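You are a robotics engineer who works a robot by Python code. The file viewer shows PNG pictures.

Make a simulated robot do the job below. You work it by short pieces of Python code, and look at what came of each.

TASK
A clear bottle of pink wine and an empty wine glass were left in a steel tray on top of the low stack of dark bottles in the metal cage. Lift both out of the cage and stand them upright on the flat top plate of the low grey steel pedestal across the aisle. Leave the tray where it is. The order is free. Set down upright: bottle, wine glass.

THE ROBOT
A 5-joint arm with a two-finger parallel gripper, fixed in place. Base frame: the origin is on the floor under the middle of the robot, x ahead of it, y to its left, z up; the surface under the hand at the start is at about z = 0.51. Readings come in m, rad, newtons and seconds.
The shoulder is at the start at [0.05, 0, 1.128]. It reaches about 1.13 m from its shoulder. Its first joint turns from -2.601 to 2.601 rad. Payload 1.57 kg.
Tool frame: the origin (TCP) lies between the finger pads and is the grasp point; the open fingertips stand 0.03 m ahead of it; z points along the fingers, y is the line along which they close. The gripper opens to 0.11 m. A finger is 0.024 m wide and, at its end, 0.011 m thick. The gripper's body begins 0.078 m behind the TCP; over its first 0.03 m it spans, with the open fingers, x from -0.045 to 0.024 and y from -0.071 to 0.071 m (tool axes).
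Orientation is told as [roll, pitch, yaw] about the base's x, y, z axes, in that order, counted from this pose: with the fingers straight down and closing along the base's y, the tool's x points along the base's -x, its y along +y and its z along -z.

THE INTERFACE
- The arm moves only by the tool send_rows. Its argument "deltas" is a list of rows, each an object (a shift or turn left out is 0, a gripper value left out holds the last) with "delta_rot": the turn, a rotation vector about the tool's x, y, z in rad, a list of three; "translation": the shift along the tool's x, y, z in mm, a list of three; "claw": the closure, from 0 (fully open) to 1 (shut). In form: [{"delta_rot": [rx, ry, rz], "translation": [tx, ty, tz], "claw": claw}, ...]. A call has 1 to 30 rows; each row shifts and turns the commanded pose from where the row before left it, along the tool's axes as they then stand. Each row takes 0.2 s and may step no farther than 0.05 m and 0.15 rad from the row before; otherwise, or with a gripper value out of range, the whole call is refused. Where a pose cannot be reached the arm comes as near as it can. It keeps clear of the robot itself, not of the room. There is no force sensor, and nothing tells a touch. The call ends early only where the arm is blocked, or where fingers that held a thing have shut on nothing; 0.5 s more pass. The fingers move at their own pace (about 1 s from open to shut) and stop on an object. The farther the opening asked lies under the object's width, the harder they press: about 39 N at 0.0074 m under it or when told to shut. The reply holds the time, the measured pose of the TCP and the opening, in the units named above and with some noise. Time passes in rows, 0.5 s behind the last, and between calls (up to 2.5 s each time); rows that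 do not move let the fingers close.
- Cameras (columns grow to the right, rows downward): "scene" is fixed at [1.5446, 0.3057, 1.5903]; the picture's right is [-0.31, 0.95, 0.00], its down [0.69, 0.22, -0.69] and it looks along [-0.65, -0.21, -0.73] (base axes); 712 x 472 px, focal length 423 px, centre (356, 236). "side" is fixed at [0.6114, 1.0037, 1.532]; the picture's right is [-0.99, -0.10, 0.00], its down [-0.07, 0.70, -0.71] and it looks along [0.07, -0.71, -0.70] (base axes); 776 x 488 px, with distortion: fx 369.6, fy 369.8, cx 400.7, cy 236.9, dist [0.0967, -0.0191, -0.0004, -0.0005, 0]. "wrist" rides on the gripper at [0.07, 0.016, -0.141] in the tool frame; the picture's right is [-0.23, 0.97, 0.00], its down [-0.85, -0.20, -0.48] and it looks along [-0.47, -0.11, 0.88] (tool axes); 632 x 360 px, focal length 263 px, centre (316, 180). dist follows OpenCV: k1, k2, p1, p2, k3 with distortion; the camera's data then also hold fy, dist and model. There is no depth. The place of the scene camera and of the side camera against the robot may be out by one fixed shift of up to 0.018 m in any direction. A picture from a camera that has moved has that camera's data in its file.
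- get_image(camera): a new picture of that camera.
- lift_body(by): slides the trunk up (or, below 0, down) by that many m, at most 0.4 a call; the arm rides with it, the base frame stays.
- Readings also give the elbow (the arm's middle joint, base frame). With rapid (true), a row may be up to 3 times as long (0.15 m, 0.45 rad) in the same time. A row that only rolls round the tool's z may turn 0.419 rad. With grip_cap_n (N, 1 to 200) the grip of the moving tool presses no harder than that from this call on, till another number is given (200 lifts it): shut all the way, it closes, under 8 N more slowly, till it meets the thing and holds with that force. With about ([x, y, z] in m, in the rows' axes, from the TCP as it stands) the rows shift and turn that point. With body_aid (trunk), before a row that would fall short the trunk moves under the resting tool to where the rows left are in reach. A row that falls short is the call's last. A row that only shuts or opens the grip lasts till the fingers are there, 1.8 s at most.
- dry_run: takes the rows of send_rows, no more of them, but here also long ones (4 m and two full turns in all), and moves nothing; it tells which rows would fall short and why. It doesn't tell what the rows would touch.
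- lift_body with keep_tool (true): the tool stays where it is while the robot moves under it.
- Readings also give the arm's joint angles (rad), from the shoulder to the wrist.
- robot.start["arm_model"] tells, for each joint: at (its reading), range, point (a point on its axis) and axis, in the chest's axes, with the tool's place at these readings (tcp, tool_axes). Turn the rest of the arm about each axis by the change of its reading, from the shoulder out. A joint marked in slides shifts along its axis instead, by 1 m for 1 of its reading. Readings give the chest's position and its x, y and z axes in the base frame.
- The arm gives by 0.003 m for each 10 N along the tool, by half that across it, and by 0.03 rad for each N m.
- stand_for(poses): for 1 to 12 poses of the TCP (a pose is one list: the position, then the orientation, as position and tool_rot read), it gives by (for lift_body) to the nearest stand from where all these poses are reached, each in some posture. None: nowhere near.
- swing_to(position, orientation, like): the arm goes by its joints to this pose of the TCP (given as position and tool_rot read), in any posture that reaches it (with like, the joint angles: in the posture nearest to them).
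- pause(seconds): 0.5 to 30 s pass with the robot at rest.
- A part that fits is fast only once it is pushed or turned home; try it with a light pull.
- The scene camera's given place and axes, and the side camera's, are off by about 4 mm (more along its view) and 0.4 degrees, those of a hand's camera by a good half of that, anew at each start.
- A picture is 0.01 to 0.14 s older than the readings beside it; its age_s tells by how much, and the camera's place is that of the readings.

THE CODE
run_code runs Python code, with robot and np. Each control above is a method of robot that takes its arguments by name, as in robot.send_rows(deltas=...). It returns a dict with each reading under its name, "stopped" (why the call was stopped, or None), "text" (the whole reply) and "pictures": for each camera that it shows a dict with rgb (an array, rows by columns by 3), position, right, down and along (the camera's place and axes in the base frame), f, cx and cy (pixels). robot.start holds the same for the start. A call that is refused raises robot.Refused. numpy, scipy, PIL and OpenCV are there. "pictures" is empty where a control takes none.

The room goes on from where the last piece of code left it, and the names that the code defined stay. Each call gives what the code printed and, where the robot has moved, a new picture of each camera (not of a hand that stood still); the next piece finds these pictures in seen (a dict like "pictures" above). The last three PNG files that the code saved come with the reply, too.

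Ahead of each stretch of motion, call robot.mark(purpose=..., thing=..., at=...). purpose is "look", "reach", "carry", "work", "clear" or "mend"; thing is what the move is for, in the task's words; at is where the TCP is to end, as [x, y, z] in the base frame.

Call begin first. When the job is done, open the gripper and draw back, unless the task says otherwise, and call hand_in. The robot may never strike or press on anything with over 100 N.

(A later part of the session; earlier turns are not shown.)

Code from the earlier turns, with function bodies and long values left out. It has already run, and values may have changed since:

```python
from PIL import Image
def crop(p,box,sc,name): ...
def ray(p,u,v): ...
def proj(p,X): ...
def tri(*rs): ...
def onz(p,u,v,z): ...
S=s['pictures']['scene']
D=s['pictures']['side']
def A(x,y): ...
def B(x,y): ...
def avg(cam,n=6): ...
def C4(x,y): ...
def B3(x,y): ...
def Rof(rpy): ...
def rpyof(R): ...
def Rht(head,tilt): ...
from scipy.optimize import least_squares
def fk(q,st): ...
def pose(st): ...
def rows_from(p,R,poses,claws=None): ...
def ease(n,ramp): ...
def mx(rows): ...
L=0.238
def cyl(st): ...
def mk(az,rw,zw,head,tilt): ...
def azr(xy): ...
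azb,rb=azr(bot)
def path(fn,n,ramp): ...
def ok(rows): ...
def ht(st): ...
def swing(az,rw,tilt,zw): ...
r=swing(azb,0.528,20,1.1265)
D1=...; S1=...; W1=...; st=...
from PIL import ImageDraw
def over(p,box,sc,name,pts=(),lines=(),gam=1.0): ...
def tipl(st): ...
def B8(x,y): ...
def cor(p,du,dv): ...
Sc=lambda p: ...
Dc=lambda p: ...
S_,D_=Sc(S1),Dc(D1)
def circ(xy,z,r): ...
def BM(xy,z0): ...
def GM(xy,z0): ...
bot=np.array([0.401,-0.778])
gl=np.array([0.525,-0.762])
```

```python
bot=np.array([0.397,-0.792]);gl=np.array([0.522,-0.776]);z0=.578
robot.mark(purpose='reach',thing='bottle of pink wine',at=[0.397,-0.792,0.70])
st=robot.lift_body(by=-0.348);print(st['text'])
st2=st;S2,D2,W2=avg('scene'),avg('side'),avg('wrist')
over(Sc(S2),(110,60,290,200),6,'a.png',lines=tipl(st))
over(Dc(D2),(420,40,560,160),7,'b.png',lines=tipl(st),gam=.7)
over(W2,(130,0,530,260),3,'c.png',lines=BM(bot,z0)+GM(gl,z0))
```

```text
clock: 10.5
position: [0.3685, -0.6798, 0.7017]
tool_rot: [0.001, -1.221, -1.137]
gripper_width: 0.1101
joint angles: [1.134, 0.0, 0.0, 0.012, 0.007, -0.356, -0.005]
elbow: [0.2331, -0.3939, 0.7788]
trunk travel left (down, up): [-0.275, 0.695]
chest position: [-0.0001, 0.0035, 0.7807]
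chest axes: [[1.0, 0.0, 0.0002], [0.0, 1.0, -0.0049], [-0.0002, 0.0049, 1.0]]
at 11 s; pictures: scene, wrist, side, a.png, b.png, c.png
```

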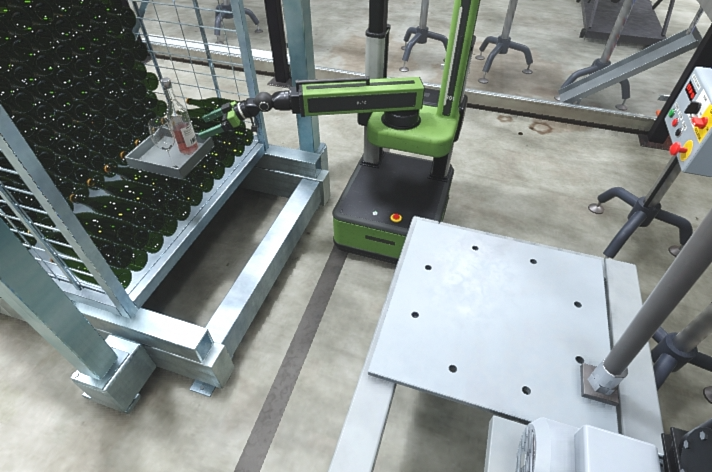

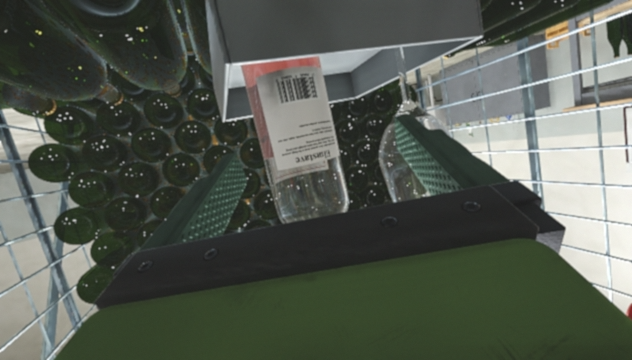

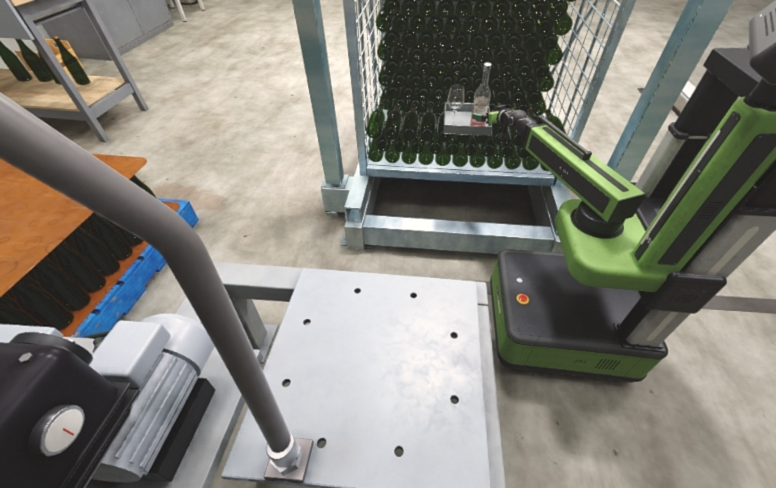

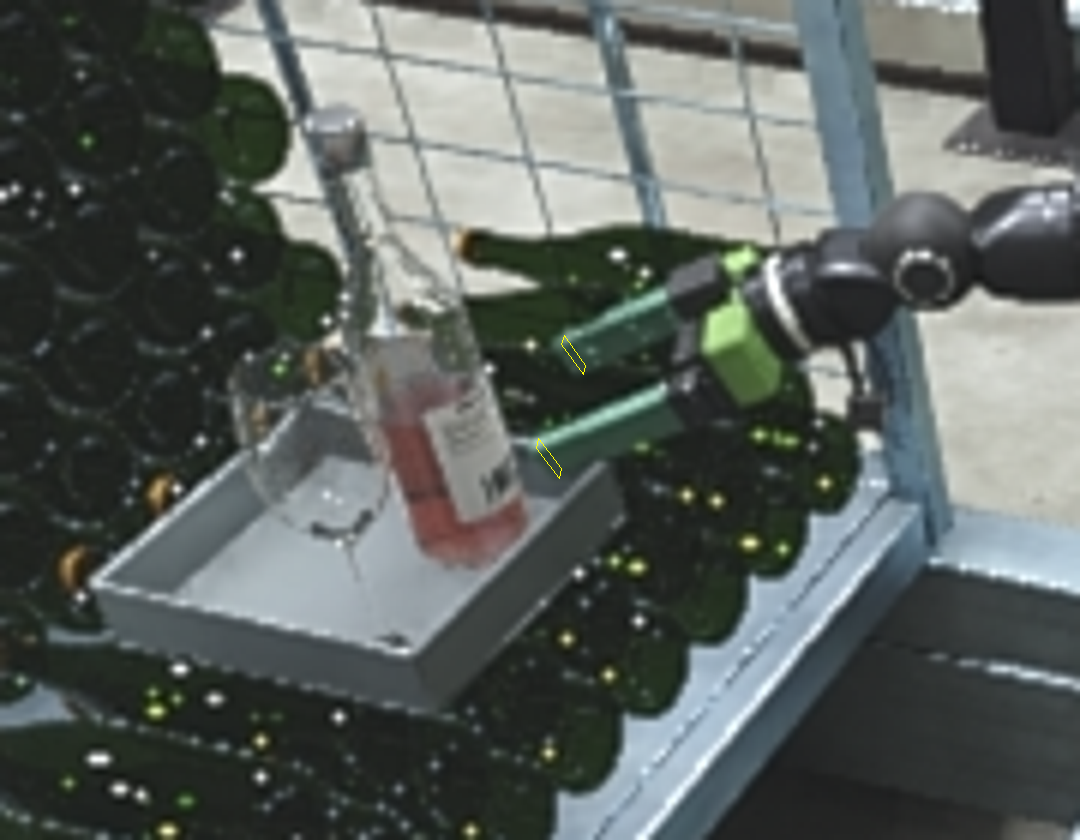

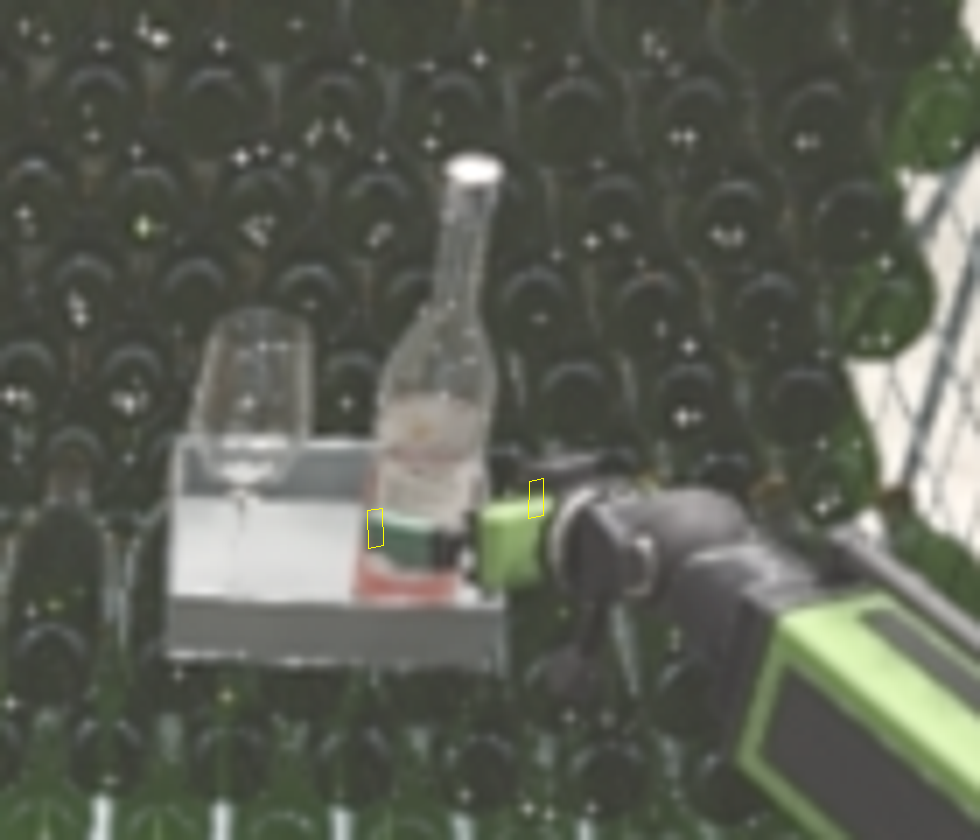

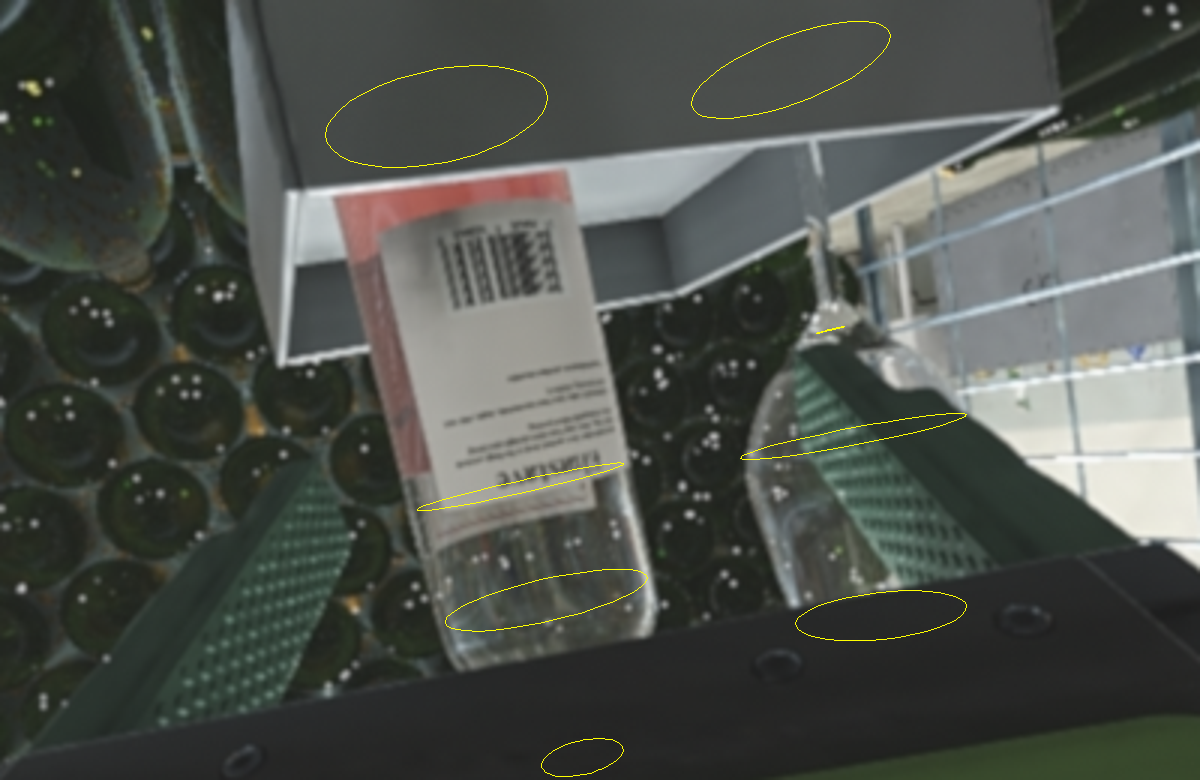

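```python
Sc=lambda p:cor(p,4.0,-2.0);Dc=lambda p:cor(p,-0.7,-1.9)
S_,D_=Sc(S2),Dc(D2)
def W3(x,y): return (130+x/3-.5,y/3-.5)
for a_,b_,c_ in [((108,682),(203,499),(677,293)),((483,768),(194,683),(1060,108)),((712,532),(577,692),(287,190))]:
    print(tri(ray(S_,*A(*a_)),ray(D_,*B8(*b_)),*[ray(W2,*W3(*c_))]*3))
def lin(p,uv,xy):
    o,d=ray(p,*uv);d=d[:2]/np.linalg.norm(d[:2]);v=np.array(xy)-o[:2];return d[0]*v[1]-d[1]*v[0]
def rb_(x):
    e=[abs(lin(W2,W3(*c),x[:2]))-x[2] for c in [(334,198),(372,350),(405,480),(567,172),(597,310),(628,465)]]
    return np.r_[e,lin(S_,A(390,145),x[:2]),lin(S_,A(548,615),x[:2]),lin(D_,B(622,192),x[:2])*.5]
o=least_squares(rb_,[*bot,.038]);print(o.x,o.fun.round(4));bot=o.x[:2]
def rg_(x):
    return np.r_[lin(W2,W3(806,145),x[:2]),lin(W2,W3(823,270),x[:2]),abs(lin(W2,W3(747,465),x[:2]))-x[2],lin(S_,A(335,440),x[:2]),lin(S_,A(412,665),x[:2]),.5*lin(D_,B(358,550),x[:2])]
o=least_squares(rg_,[*gl,.04]);print(o.x,o.fun.round(4));gl=o.x[:2]
print(azr(bot),azr(gl),cyl(st),ht(st))
def plan(st,az,rt,n,ramp=1.5,dz=0,claws=None,tilt=20):
    a=np.array([*cyl(st),*ht(st)]);b=np.array([az,rt-L*np.cos(np.radians(tilt)),a[2]+dz/1000,az,tilt])
    ps=[mk(*(a+(b-a)*t)) for t in ease(n,ramp)]
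    return rows_from(*pose(st),ps,claws)
print([dz for dz in np.arange(-5,5.1,1) if ok(plan(st,*azr(bot),4,dz=dz))])
```

```text
(array([ 0.5654, -0.9517,  0.6211]), [0.0044, 0.0053, 0.0019, 0.0019, 0.0019])
(array([ 0.5666, -0.7124,  0.6209]), [0.0035, 0.0031, 0.0006, 0.0006, 0.0006])
(array([ 0.3366, -0.7143,  0.6217]), [0.0028, 0.0016, 0.0014, 0.0014, 0.0014])
[ 0.3969184  -0.79230159  0.03763256] [ 0.0002  0.0001 -0.0002 -0.0002  0.0002 -0.0001  0.002  -0.0017 -0.001 ]
[ 0.52207884 -0.77328127  0.03973503] [-0.0004  0.0008 -0.      0.003  -0.0026 -0.0011]
(np.float64(-66.37144410260585), np.float64(0.864804093360285)) (np.float64(-58.61263711198867), np.float64(0.9058361875272917)) (np.float64(-64.84558846686794), np.float64(0.5269999827787076), np.float64(0.7832641003377586)) (np.float64(-65.0914752120624), np.float64(20.041843991251536))
[np.float64(-3.0), np.float64(-2.0), np.float64(-1.0), np.float64(0.0), np.float64(1.0), np.float64(2.0), np.float64(3.0), np.float64(4.0)]
at 11 s; pictures: scene, wrist, side
```

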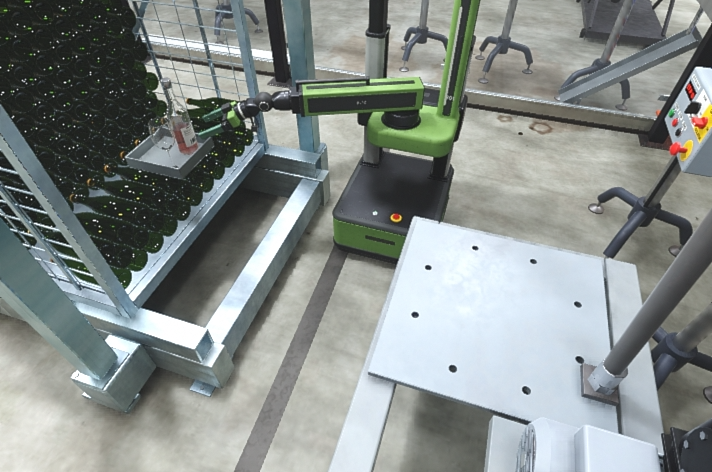

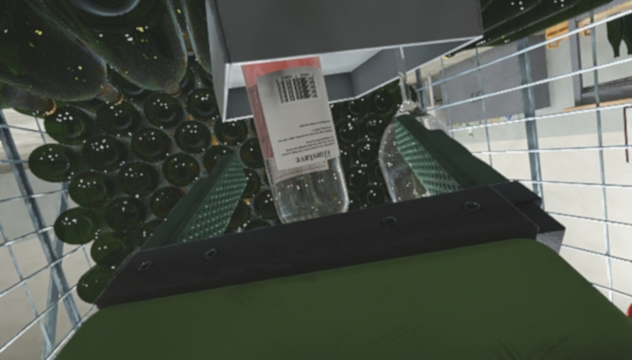

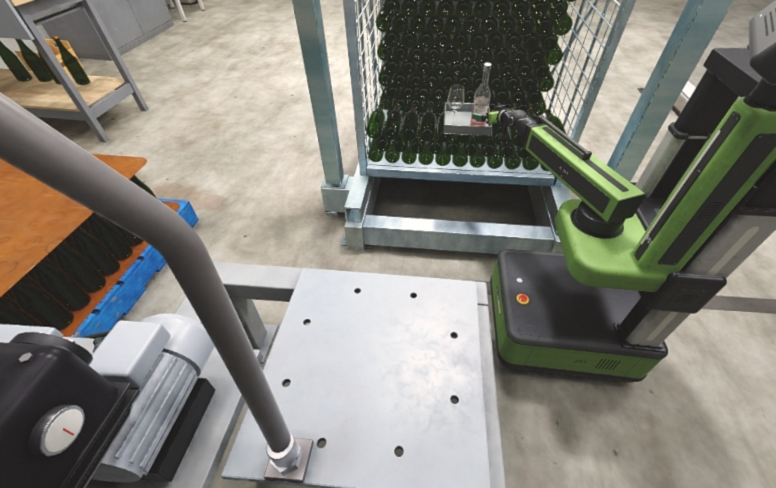

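```python
def plan(st,az,rt,n,ramp=1.5,dz=0,claws=None,tilt=20,azf=1.0):
    a=np.array([*cyl(st),*ht(st)]);b=np.array([az,rt-L*np.cos(np.radians(tilt)),a[2]+dz/1000,az,tilt])
    ps=[]
    for t in ease(n,ramp):
        u=t if azf>=1 else np.sin(min(1,t/azf)*np.pi/2)
        ps.append(mk(*(a+(b-a)*np.array([u,t,t,u,t]))))
    return rows_from(*pose(st),ps,claws)
azb,rb=azr(bot)
rows=plan(st,azb,rb+0.001,9,claws=[0.08]*9,azf=.6)
assert ok(rows)
robot.mark(purpose='reach',thing='bottle of pink wine',at=[*map(float,bot),0.702])
st=robot.send_rows(deltas=rows);print(st['text'])
st3=st;S3,D3,W3_=avg('scene'),avg('side'),avg('wrist')
over(Sc(S3),(110,60,290,200),6,'a.png',lines=tipl(st))
over(W3_,(100,0,600,260),3,'c.png',lines=[circ(bot,z,.0376) for z in(.62,.65,.68,.7)])
```

```text
clock: 12.9
position: [0.398, -0.793, 0.7011]
tool_rot: [0.001, -1.22, -1.156]
gripper_width: 0.101
joint angles: [1.159, 0.0, 0.0, 0.126, 0.014, -0.356, -0.012]
elbow: [0.2707, -0.502, 0.778]
joints allow a turn about the tool's z of: [2.967, -2.967]
trunk travel left (down, up): [-0.275, 0.695]
chest position: [-0.0001, 0.0035, 0.7806]
chest axes: [[1.0, 0.0, 0.0002], [0.0, 1.0, -0.0049], [-0.0002, 0.0049, 1.0]]
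at 13 s; pictures: scene, wrist, side, a.png, c.png
```

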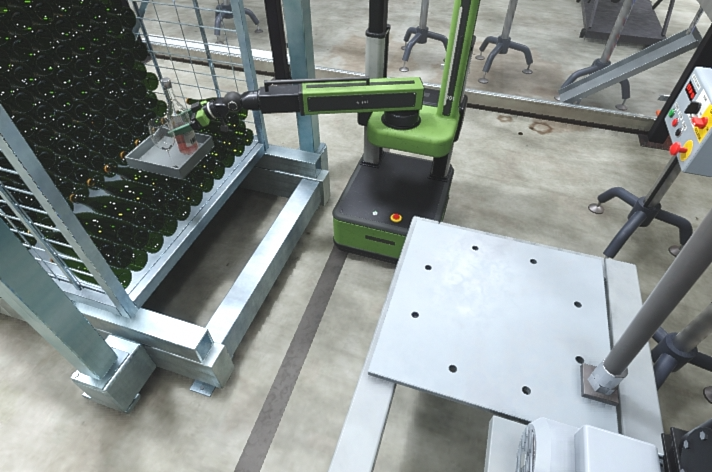

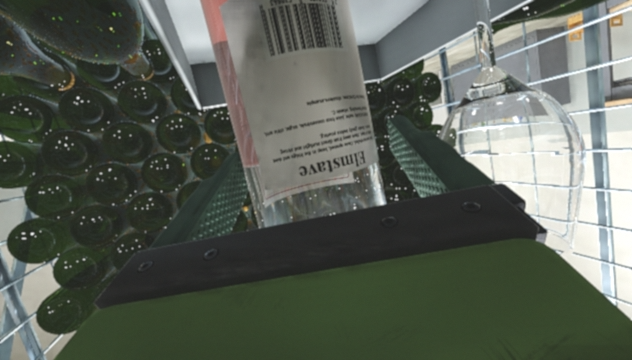

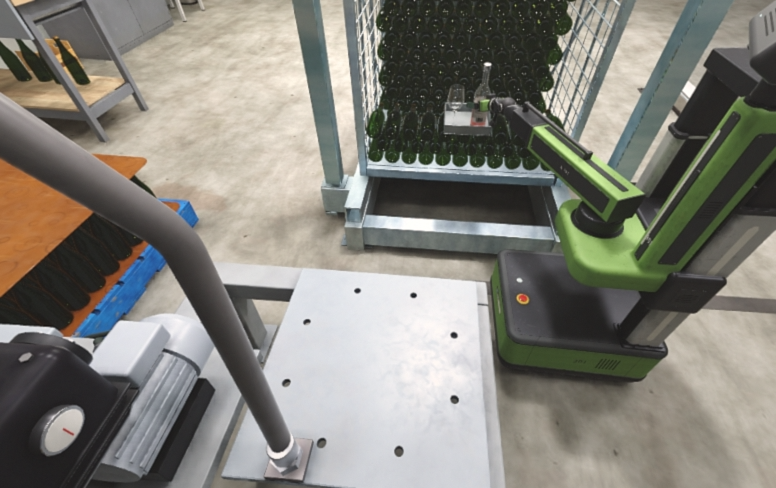

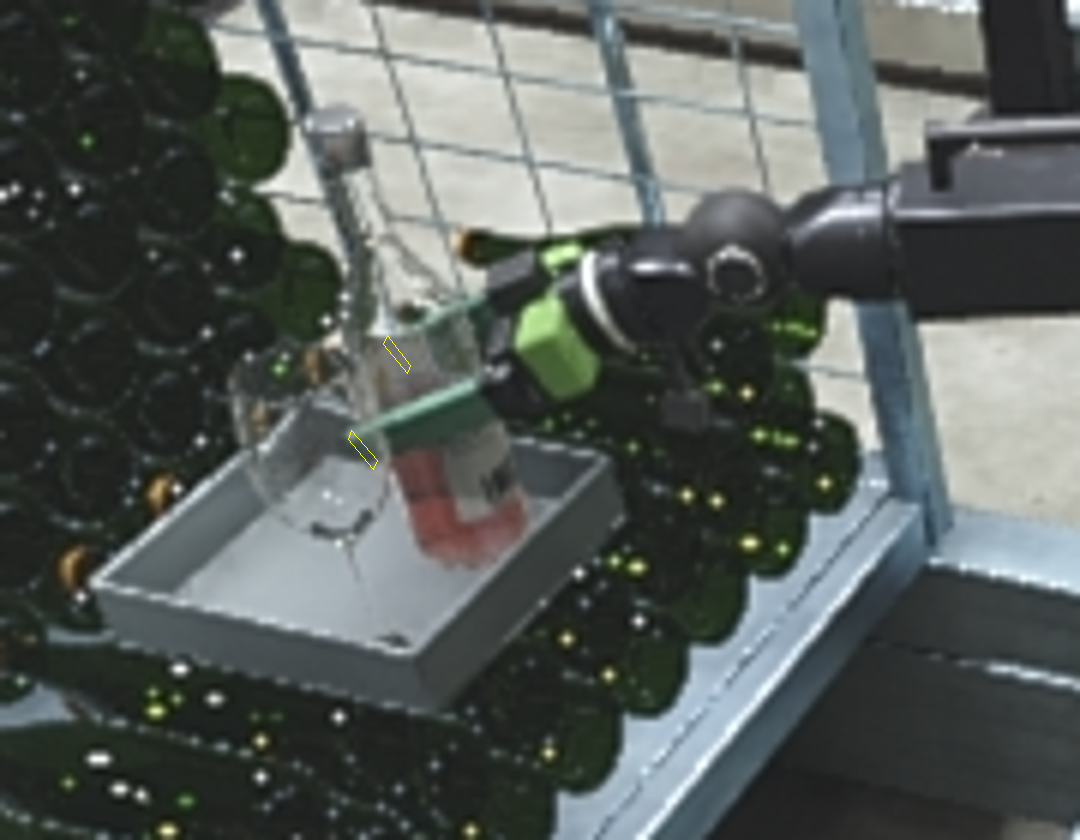

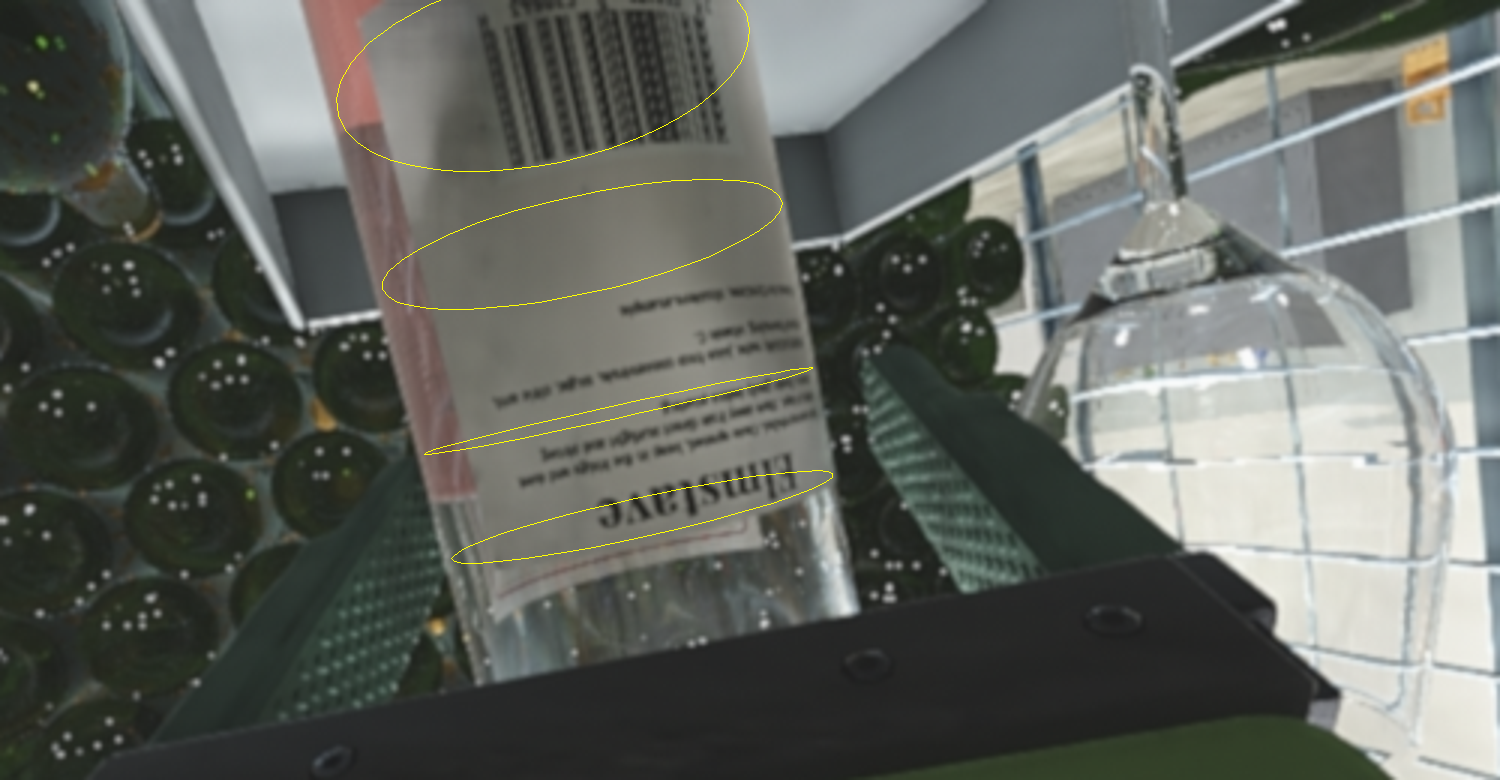

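```python
st=robot.send_rows(deltas=[{'claw':1.0}]);print(st['text']);stg=st
W4=avg('wrist');S4=avg('scene')
assert 0.068<st['gripper_width']<0.08
robot.mark(purpose='carry',thing='bottle of pink wine',at=[*map(float,bot),0.80])
st=robot.lift_body(by=0.10);print(st['text'])
st5=st;S5,D5,W5=avg('scene'),avg('side'),avg('wrist')
over(Sc(S5),(110,40,290,190),6,'a.png',lines=tipl(st))
Image.fromarray(np.vstack([W3_['rgb'][:260],W4['rgb'][:260],W5['rgb'][:260]])).resize((948,1170)).save('b.png')
over(Dc(D5),(420,20,560,150),7,'c.png',gam=.7)
```

```text
clock: 14.3
position: [0.3976, -0.7935, 0.7012]
tool_rot: [0.002, -1.22, -1.157]
gripper_width: 0.0745
joint angles: [1.161, 0.0, 0.0, 0.126, 0.016, -0.356, -0.014]
elbow: [0.2707, -0.502, 0.778]
joints allow a turn about the tool's z of: [2.967, -2.967]
trunk travel left (down, up): [-0.275, 0.695]
chest position: [-0.0002, 0.0035, 0.7806]
chest axes: [[1.0, 0.0, 0.0002], [0.0, 1.0, -0.0049], [-0.0002, 0.0049, 1.0]]
clock: 16.2
position: [0.3975, -0.7931, 0.8025]
tool_rot: [0.005, -1.223, -1.161]
gripper_width: 0.0341
joint angles: [1.161, 0.0, 0.0, 0.127, 0.019, -0.353, -0.016]
elbow: [0.267, -0.5027, 0.8806]
trunk travel left (down, up): [-0.372, 0.598]
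chest position: [-0.0005, 0.005, 0.8798]
chest axes: [[1.0, 0.0, 0.0007], [0.0, 1.0, -0.0057], [-0.0007, 0.0057, 1.0]]
stopped: the held thing left the tool; the commanded pose is now the measured one
at 16 s; pictures: scene, wrist, side, a.png, b.png, c.png
```

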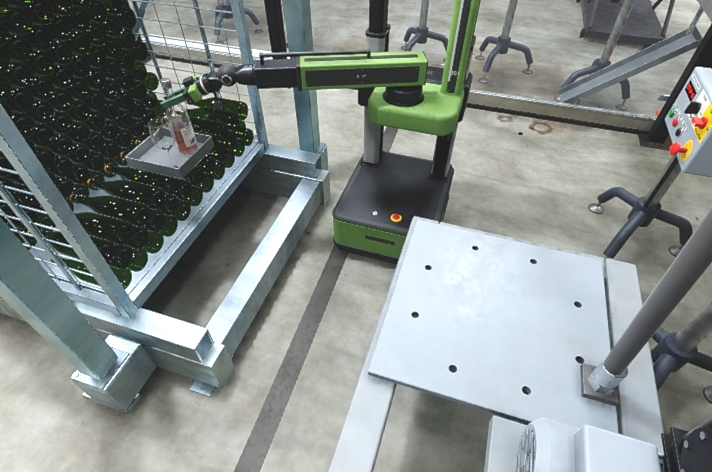

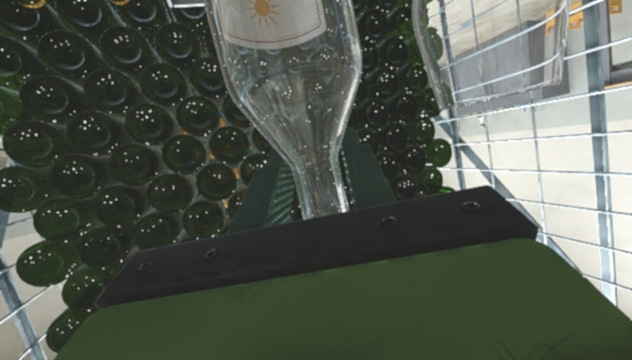

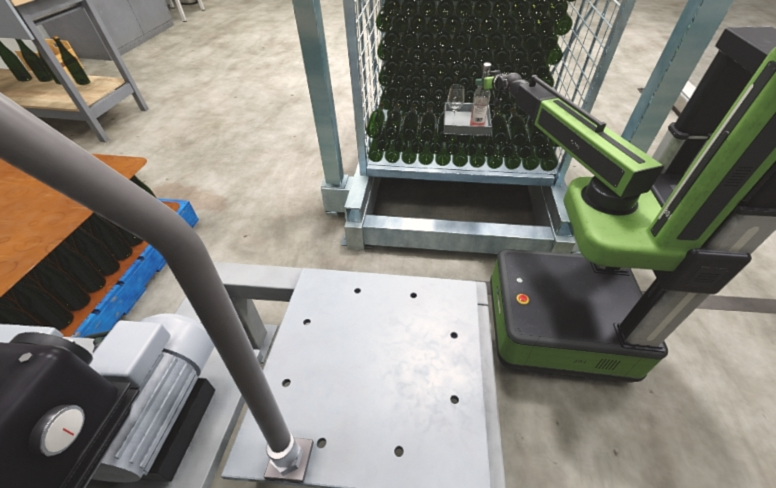

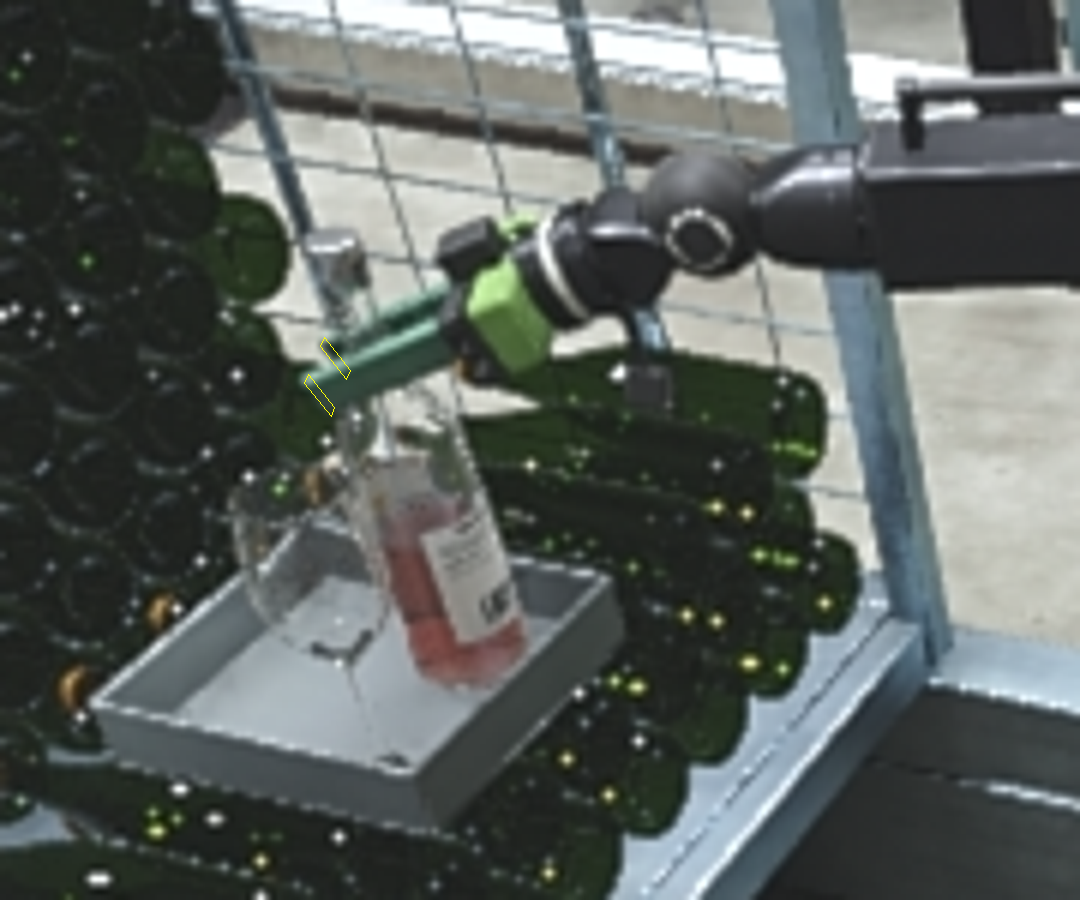

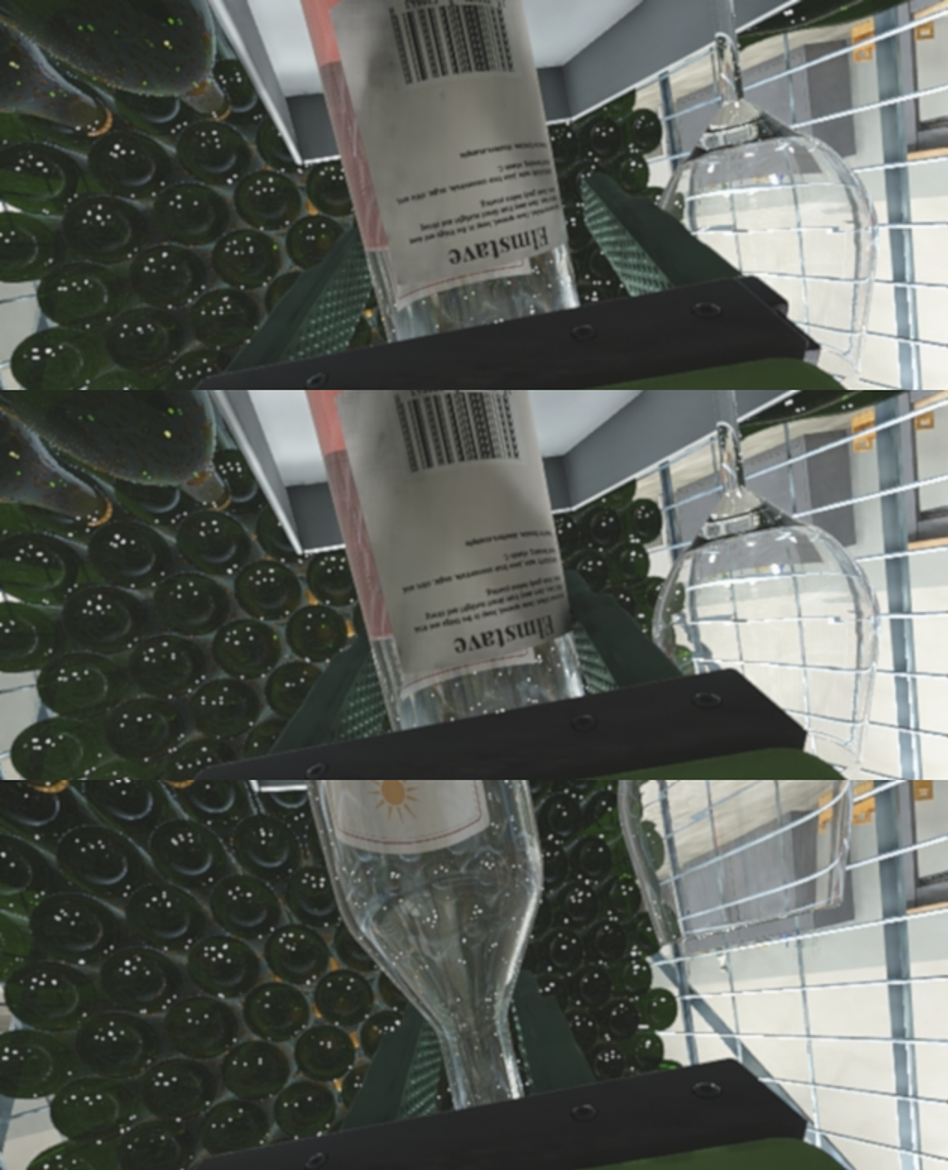

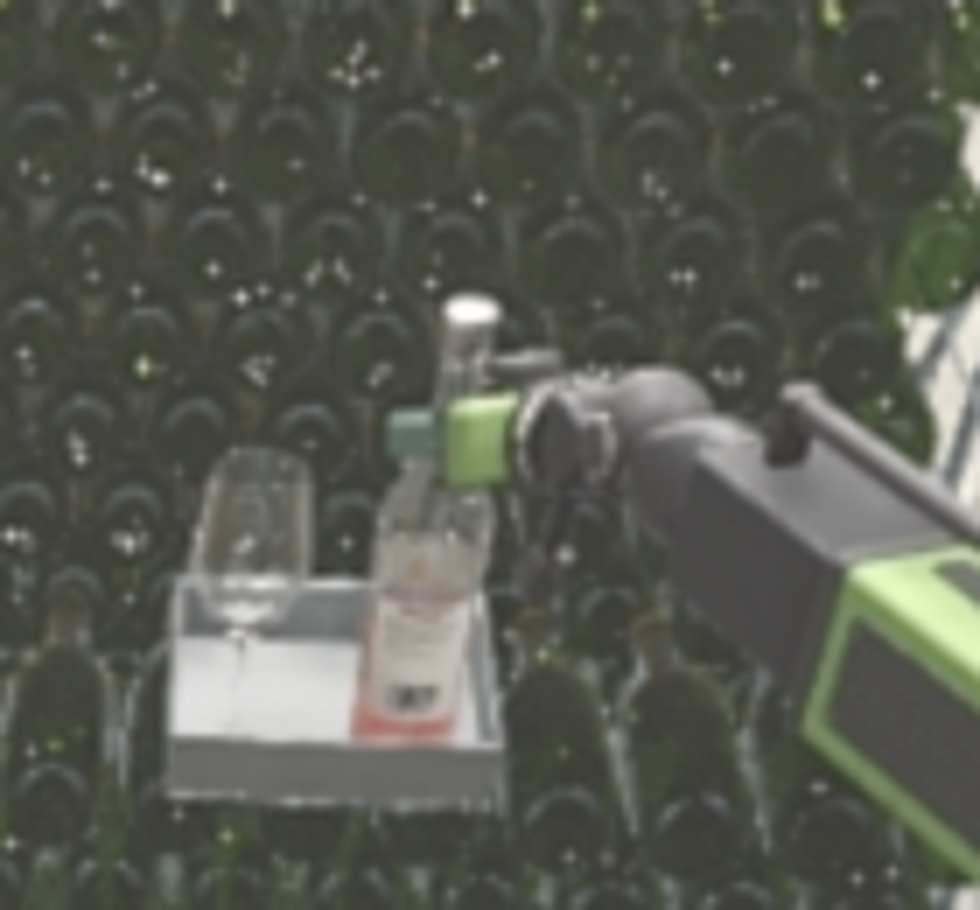

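```python
def big(p,box,sc,gam=1):
    rgb=(255*(p['rgb']/255.)**gam).astype(np.uint8)
    im=Image.fromarray(rgb).crop(box); return np.array(im.resize((im.width*sc,im.height*sc),Image.LANCZOS))
Image.fromarray(np.hstack([big(S2,(152,70,192,125),14),big(S5,(152,70,192,125),14)])).save('a.png')
Image.fromarray(np.hstack([big(D2,(468,55,503,110),14,.7),big(D5,(468,55,503,110),14,.7)])).save('b.png')
over(W5,(200,0,440,230),5,'c.png',lines=tipl(st),gam=.7)
print(np.abs(S3['rgb'][140:180,120:220].astype(int)-S5['rgb'][140:180,120:220]).mean())
```

```text
2.7429166666666664
at 16 s; pictures: a.png, b.png, c.png
```

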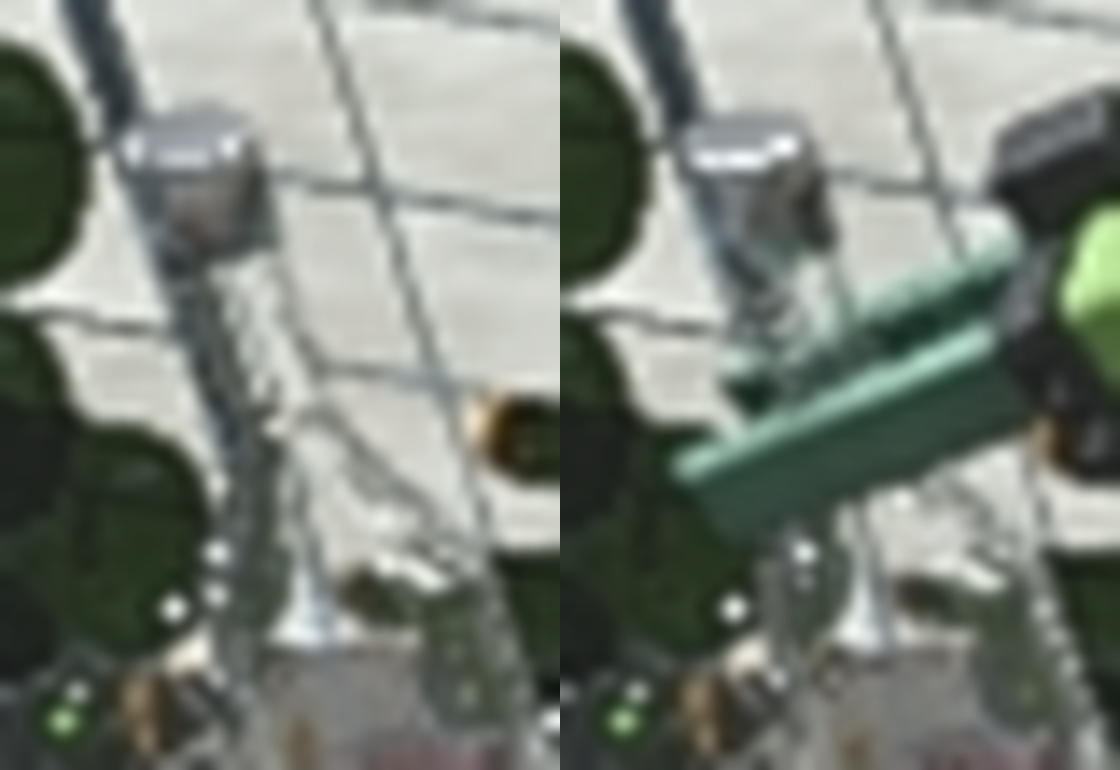

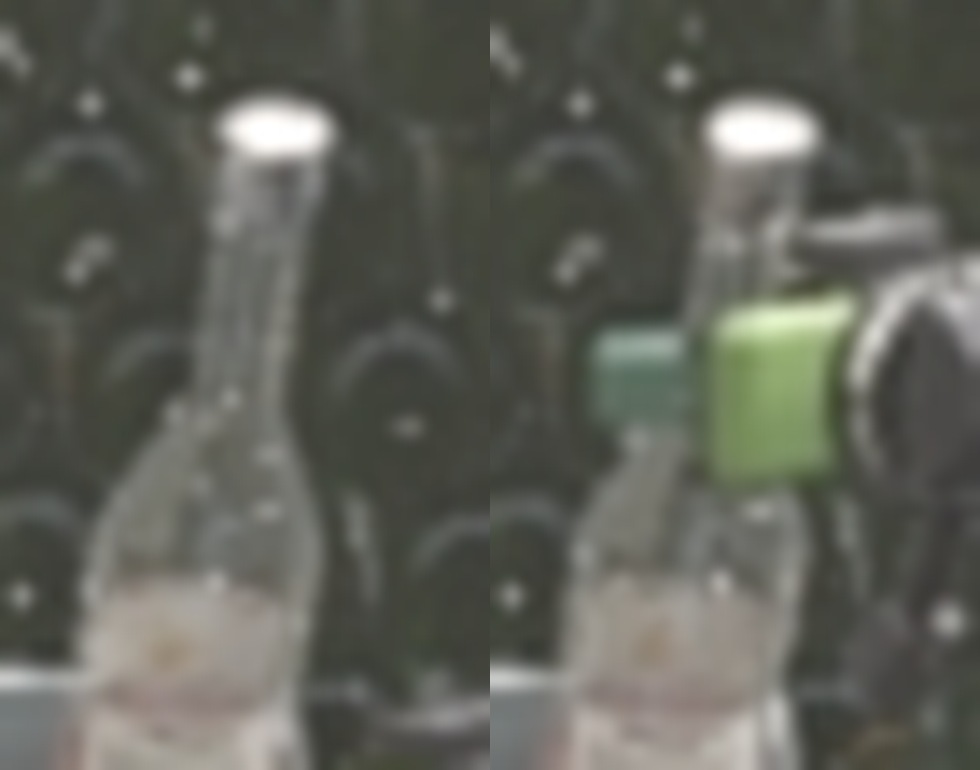

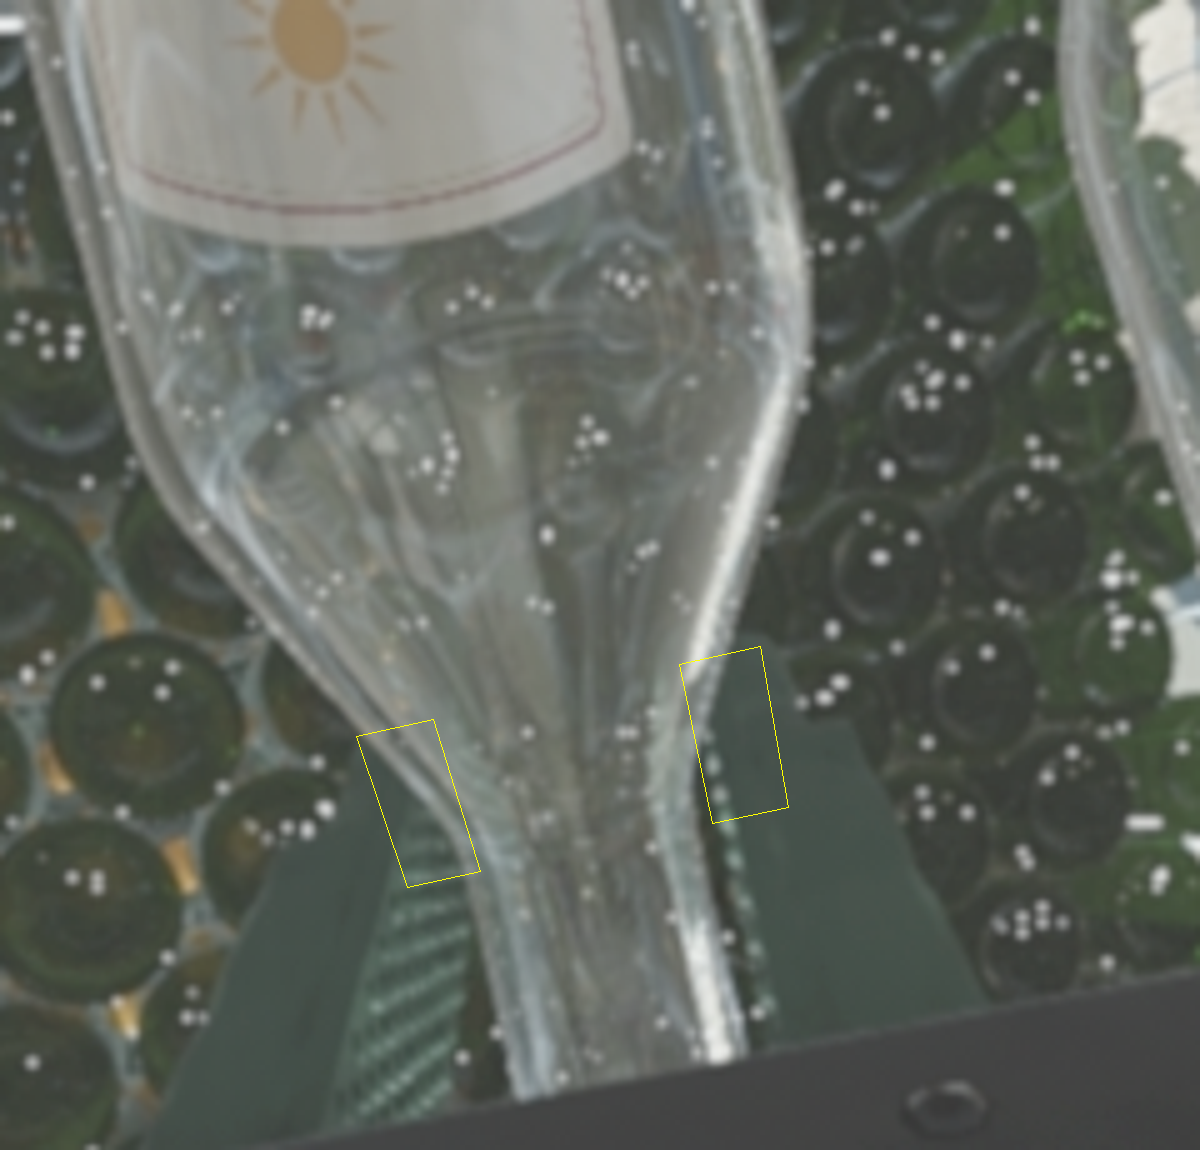

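```python
robot.mark(purpose='mend',thing='bottle of pink wine',at=[0.3975,-0.793,0.828])
st=robot.send_rows(deltas=[{'claw':0.52}]);print(st['text'])
W6=avg('wrist');st6=st
st=robot.lift_body(by=round(0.828-st['position'][2],4));print(st['text'])
st7=st;S7,D7,W7=avg('scene'),avg('side'),avg('wrist')
over(Sc(S7),(140,55,240,135),11,'a.png',lines=tipl(st))
over(W7,(200,0,440,230),5,'c.png',lines=tipl(st)+[circ(st['position'],z,.0145) for z in(.81,.83,.848)],gam=.7)
```

```text
clock: 17.1
position: [0.3969, -0.7934, 0.7998]
tool_rot: [0.008, -1.224, -1.164]
gripper_width: 0.0523
joint angles: [1.161, 0.0, 0.0, 0.127, 0.017, -0.351, -0.014]
elbow: [0.2678, -0.5028, 0.8768]
joints allow a turn about the tool's z of: [2.967, -2.967]
trunk travel left (down, up): [-0.372, 0.598]
chest position: [-0.0009, 0.0043, 0.8772]
chest axes: [[1.0, 0.0, 0.0002], [0.0, 1.0, -0.0049], [-0.0002, 0.0049, 1.0]]
clock: 18.1
position: [0.3974, -0.7925, 0.828]
tool_rot: [0.006, -1.22, -1.162]
gripper_width: 0.0523
joint angles: [1.161, 0.0, 0.0, 0.127, 0.017, -0.353, -0.014]
elbow: [0.2659, -0.5002, 0.9068]
trunk travel left (down, up): [-0.401, 0.569]
chest position: [0.0, 0.0049, 0.9066]
chest axes: [[1.0, 0.0, 0.0002], [0.0, 1.0, -0.0049], [-0.0002, 0.0049, 1.0]]
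at 18 s; pictures: scene, wrist, side, a.png, c.png
```

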